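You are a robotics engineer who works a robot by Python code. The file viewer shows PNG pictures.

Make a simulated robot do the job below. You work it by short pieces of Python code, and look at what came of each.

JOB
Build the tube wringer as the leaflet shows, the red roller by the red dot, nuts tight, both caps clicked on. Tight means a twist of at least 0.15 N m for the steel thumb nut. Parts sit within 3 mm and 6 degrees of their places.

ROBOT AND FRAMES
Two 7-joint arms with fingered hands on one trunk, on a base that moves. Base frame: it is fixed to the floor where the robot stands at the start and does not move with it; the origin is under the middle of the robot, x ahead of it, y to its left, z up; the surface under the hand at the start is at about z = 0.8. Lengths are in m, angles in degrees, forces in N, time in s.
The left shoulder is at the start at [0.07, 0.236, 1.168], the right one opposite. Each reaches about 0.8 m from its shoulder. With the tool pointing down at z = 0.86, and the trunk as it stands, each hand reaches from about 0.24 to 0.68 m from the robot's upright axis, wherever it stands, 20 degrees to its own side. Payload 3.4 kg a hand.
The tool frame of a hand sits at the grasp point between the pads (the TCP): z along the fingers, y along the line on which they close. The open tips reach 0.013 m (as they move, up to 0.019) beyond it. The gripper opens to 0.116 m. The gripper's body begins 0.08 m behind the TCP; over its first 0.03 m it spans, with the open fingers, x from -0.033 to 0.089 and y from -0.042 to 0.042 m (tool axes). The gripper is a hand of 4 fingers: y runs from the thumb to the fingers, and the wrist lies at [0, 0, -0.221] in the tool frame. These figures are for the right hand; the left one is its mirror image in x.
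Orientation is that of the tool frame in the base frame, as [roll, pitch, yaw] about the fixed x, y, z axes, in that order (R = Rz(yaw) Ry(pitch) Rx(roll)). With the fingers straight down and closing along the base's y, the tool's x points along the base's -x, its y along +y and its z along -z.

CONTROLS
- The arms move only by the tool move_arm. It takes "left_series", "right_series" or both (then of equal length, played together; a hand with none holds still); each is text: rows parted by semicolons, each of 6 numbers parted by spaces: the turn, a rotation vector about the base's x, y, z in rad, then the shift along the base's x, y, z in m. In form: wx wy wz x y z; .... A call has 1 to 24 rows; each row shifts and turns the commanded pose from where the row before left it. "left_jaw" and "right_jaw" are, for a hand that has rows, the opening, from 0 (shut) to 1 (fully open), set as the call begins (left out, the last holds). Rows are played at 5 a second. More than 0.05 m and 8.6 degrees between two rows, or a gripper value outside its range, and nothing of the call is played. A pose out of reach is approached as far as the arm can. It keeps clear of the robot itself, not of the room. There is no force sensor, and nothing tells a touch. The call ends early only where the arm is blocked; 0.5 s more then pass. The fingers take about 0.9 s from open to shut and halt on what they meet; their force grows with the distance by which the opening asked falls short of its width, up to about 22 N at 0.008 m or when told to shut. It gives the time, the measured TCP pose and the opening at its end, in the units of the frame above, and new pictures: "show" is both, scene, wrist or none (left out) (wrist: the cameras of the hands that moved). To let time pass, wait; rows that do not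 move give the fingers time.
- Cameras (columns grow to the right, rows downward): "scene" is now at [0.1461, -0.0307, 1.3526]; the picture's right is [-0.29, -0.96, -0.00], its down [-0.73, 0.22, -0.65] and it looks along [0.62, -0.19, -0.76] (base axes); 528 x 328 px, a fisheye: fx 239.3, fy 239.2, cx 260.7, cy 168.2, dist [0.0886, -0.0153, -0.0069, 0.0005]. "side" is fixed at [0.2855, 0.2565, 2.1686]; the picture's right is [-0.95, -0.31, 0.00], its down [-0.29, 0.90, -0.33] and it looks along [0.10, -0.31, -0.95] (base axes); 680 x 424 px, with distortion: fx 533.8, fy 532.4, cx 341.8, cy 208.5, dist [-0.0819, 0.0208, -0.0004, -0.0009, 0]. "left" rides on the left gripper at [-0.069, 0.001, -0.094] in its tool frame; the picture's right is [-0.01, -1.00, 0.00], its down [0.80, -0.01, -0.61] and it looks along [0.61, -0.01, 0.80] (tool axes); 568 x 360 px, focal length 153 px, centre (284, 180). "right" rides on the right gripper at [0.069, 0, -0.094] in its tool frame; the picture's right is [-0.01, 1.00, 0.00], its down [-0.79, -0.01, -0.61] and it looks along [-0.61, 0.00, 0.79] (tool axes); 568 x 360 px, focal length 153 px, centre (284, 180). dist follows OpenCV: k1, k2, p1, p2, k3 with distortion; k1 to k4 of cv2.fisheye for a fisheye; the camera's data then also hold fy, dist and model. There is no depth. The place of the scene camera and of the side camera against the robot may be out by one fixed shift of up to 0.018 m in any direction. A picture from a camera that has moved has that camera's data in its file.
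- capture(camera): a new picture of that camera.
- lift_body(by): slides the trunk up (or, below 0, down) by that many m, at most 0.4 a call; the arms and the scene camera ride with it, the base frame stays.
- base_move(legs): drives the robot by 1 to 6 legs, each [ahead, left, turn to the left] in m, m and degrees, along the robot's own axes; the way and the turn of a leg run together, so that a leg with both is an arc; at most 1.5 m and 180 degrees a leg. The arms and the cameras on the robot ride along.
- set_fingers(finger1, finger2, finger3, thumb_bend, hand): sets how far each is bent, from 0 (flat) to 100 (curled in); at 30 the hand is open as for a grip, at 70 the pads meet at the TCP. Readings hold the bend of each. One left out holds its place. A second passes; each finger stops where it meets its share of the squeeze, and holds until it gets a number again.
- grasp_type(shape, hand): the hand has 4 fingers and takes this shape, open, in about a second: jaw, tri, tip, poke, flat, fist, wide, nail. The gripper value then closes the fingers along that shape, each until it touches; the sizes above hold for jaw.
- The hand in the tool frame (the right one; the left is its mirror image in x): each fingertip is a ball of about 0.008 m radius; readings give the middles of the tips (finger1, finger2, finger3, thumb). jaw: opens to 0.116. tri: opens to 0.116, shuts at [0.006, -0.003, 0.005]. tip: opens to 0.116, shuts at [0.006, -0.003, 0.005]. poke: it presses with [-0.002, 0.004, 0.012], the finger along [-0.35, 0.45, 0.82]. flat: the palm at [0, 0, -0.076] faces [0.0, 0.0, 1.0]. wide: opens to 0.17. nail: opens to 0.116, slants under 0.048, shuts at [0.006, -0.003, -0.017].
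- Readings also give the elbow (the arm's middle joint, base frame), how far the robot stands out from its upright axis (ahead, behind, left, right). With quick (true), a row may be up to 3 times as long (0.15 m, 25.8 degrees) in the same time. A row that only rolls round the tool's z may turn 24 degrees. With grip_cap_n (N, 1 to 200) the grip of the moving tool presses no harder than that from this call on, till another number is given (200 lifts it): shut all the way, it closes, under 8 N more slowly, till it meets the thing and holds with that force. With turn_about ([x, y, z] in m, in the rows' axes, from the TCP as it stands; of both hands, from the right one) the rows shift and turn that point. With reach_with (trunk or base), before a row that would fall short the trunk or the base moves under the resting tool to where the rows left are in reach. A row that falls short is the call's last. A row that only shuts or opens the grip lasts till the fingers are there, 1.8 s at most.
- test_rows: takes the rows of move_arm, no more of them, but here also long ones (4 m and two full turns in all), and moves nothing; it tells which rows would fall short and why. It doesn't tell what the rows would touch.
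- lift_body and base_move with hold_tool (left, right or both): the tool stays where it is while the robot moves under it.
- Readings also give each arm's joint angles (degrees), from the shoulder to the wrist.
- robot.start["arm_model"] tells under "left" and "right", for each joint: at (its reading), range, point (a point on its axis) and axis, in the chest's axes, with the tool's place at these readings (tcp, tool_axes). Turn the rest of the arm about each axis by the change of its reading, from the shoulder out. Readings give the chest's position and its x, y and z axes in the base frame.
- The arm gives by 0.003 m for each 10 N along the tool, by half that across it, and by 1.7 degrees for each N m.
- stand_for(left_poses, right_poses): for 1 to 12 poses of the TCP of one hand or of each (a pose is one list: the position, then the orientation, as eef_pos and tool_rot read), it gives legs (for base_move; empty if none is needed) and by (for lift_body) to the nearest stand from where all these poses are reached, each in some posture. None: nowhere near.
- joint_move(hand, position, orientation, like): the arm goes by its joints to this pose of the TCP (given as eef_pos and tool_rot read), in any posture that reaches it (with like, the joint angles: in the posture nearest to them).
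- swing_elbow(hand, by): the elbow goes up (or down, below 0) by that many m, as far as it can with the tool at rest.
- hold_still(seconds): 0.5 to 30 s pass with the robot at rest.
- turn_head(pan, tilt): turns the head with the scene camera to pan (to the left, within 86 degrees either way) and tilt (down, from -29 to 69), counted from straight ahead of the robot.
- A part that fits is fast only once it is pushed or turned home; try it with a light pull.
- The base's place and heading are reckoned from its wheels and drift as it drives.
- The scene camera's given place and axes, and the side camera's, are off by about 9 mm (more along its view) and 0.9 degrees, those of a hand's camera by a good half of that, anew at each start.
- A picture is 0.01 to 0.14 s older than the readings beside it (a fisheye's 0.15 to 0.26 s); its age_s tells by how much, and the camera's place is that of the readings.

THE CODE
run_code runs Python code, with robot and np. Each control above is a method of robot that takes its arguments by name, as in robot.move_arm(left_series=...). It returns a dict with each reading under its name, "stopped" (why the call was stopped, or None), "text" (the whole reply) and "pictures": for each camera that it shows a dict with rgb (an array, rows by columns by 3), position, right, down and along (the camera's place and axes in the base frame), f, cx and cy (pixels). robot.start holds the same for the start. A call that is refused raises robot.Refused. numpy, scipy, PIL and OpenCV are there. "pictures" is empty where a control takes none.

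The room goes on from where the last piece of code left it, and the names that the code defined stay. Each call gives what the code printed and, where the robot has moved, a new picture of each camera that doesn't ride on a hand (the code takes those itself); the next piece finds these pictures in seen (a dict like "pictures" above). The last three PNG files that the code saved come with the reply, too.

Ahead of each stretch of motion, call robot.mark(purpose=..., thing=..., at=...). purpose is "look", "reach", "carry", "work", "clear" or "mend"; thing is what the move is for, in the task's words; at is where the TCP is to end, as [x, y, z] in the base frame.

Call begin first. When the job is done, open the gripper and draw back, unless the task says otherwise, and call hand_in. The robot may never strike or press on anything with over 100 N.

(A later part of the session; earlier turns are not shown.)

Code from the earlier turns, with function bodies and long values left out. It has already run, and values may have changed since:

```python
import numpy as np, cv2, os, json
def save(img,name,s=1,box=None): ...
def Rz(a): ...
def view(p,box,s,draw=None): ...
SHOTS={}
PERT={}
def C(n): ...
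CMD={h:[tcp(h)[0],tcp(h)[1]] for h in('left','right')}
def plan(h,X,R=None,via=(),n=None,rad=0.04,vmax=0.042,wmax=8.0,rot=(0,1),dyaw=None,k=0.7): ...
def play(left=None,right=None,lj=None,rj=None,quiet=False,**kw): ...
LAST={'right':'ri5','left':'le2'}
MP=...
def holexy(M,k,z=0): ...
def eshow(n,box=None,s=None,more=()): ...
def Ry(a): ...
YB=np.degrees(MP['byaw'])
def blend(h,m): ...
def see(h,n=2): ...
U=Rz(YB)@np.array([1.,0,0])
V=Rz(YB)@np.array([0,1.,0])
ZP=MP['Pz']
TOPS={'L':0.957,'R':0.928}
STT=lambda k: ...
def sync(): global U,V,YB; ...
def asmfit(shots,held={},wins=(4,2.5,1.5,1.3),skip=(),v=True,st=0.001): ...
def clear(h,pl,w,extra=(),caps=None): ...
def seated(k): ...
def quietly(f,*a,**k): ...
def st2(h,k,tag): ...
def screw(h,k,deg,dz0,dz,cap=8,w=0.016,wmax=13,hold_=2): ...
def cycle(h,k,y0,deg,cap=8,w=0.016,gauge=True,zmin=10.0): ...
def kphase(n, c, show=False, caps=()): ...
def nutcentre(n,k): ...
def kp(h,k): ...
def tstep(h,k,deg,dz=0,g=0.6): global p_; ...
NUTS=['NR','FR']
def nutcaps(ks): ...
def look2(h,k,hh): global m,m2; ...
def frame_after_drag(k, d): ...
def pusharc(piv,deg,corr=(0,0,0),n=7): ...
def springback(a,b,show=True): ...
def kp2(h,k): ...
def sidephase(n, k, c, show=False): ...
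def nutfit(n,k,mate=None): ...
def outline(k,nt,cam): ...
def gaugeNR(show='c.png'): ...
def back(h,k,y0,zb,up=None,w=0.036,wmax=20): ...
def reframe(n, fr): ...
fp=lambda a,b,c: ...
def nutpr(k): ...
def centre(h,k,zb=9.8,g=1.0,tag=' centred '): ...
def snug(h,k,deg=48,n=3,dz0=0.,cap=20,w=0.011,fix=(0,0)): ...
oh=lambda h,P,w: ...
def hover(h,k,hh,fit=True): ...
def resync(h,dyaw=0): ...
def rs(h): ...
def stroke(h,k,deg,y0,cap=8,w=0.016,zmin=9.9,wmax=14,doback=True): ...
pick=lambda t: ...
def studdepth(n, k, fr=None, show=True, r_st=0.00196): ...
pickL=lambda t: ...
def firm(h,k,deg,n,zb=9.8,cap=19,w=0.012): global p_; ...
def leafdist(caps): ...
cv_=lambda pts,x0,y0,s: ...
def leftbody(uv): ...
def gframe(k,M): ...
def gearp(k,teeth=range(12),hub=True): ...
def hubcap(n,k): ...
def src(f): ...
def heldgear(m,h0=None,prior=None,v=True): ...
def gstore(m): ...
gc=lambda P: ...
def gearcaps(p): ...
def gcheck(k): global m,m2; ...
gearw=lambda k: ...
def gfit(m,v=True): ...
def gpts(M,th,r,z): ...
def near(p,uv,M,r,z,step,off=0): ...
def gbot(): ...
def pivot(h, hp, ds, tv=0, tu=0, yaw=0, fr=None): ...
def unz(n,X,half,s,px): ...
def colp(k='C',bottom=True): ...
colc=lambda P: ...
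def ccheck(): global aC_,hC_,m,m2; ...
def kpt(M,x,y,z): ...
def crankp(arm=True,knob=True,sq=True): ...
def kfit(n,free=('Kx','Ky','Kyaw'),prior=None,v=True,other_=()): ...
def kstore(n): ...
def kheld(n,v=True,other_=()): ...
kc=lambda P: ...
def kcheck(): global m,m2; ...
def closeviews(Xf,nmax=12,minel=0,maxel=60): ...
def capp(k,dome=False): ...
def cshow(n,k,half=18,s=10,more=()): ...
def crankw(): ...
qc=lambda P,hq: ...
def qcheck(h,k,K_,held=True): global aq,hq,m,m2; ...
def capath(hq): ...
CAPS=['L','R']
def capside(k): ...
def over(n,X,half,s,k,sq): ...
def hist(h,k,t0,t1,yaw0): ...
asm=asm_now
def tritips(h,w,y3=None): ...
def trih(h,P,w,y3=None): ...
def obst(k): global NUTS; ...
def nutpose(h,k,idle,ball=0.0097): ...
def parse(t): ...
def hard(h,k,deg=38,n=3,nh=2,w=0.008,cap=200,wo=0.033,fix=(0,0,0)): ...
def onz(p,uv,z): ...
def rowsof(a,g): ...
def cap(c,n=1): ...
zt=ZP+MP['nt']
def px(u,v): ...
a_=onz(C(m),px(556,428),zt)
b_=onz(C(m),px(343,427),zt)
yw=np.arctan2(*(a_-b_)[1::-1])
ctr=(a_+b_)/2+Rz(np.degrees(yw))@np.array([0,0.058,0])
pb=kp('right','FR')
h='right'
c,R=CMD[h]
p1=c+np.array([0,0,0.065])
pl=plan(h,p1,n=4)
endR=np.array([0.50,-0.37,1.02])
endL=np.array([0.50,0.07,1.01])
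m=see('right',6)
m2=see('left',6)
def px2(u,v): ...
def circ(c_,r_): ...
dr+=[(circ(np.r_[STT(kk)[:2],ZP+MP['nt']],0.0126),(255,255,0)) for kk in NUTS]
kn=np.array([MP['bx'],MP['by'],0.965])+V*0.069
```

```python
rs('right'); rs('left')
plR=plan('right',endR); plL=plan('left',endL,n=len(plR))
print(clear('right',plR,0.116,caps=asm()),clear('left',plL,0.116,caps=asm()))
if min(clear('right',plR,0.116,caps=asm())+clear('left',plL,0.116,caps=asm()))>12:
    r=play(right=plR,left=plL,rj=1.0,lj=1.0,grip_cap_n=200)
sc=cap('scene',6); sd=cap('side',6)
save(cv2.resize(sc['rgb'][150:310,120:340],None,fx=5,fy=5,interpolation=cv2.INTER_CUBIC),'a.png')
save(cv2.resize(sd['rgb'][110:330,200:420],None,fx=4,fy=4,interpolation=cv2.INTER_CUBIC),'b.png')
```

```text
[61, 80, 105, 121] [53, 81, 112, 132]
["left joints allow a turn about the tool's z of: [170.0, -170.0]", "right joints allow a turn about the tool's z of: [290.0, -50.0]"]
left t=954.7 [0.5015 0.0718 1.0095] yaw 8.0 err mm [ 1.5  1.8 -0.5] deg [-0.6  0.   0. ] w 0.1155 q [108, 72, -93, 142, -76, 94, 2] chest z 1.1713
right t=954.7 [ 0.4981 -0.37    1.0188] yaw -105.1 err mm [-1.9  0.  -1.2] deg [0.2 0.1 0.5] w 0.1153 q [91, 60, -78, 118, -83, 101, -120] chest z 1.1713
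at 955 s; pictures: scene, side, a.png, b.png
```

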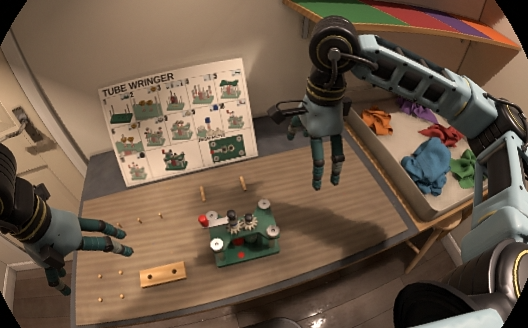

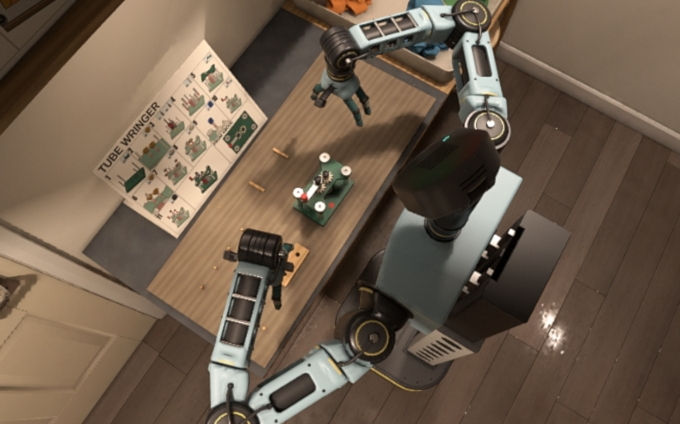

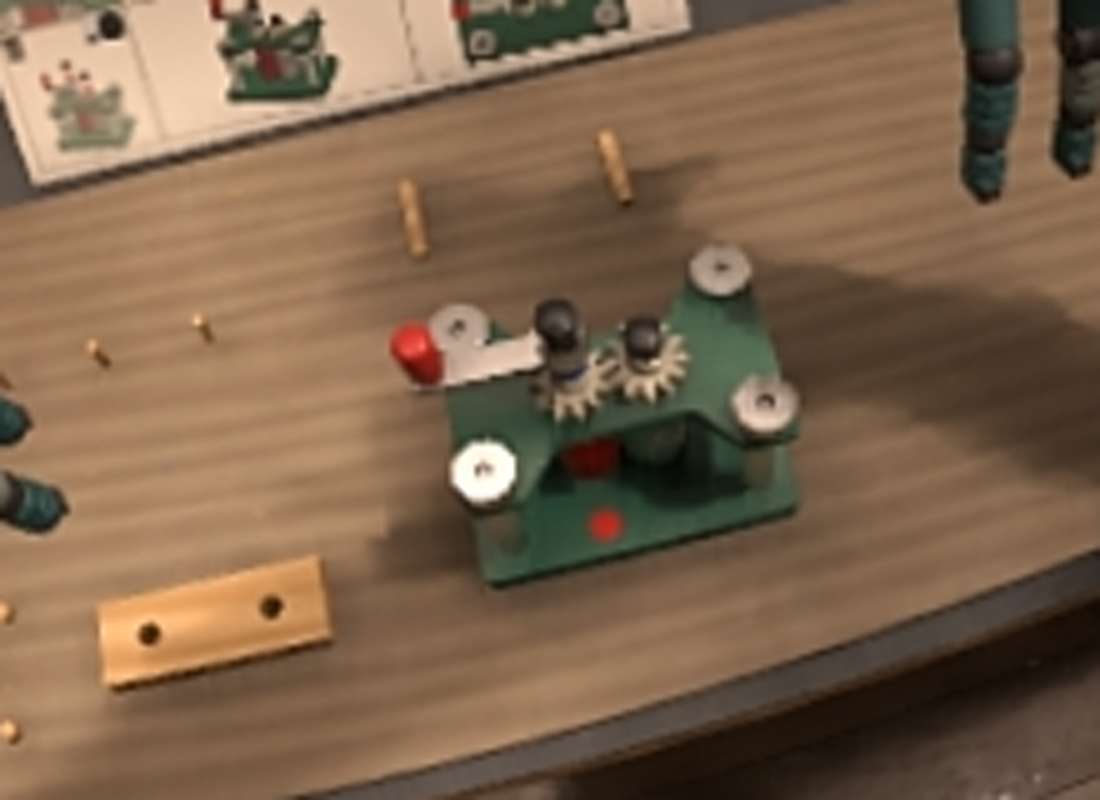

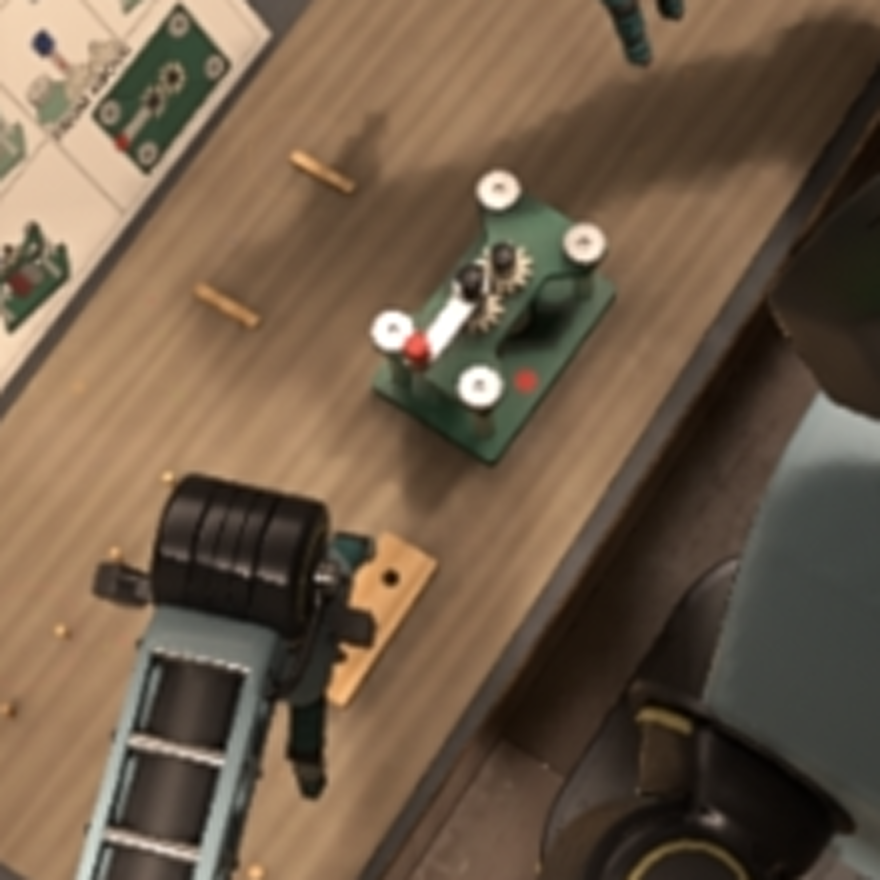

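```python
s0=None
for cand in (robot.start.get('pictures',{}).get('side'),):
    if cand is not None: s0=cand
if s0 is None:
    ks=[q for q in SHOTS if SHOTS[q].get('cam')=='side']; print(ks[:4]); s0=SHOTS[ks[0]]
a0=s0['rgb']; a1=sd['rgb']
save(np.vstack([cv2.resize(a0,None,fx=1.5,fy=1.5),cv2.resize(a1,None,fx=1.5,fy=1.5)]),'a.png')
g0=cv2.cvtColor(a0,cv2.COLOR_RGB2GRAY); g1=cv2.cvtColor(a1,cv2.COLOR_RGB2GRAY)
for nm_,(u,v) in {'board far-left corner':(149,290),'board far-right corner':(329,44),'leaflet corner':(268,120)}.items():
    T=g1[v-9:v+10,u-9:u+10]; res=cv2.matchTemplate(g0[v-21:v+22,u-21:u+22],T,cv2.TM_CCOEFF_NORMED); _,mx,_,loc=cv2.minMaxLoc(res)
    print(nm_,'shift px',(12-loc[0],12-loc[1]),'~mm',round(np.hypot(12-loc[0],12-loc[1])*1370/533),'match %.2f'%mx)
```

```text
board far-left corner shift px (-3, 3) ~mm 11 match 0.94
board far-right corner shift px (4, -12) ~mm 33 match 0.37
leaflet corner shift px (0, 0) ~mm 0 match 0.94
at 955 s; pictures: a.png
```

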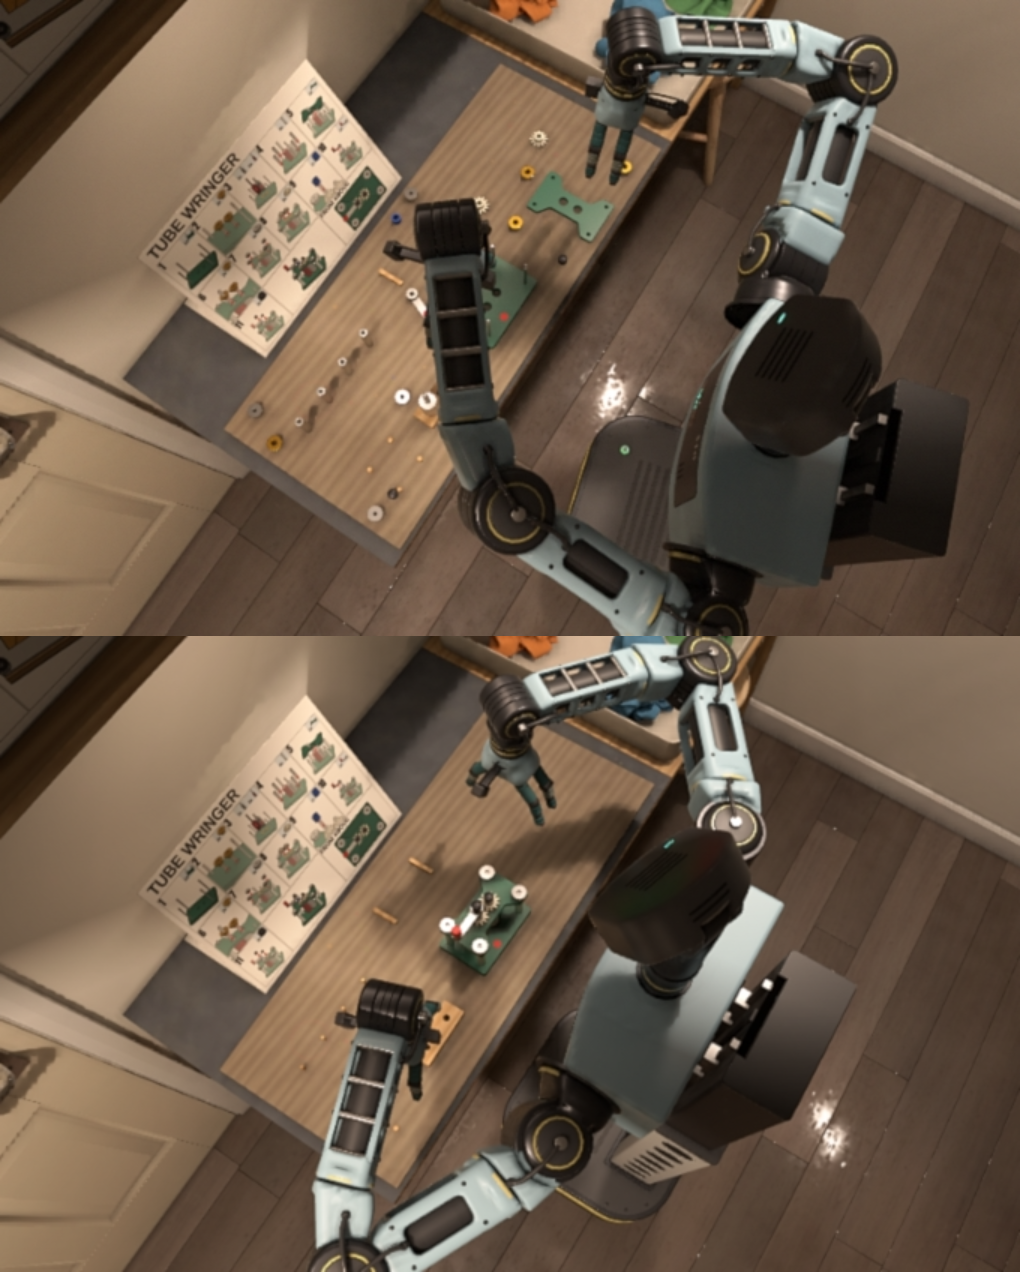

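Request:
hand_in()

```text
Handed in.
```

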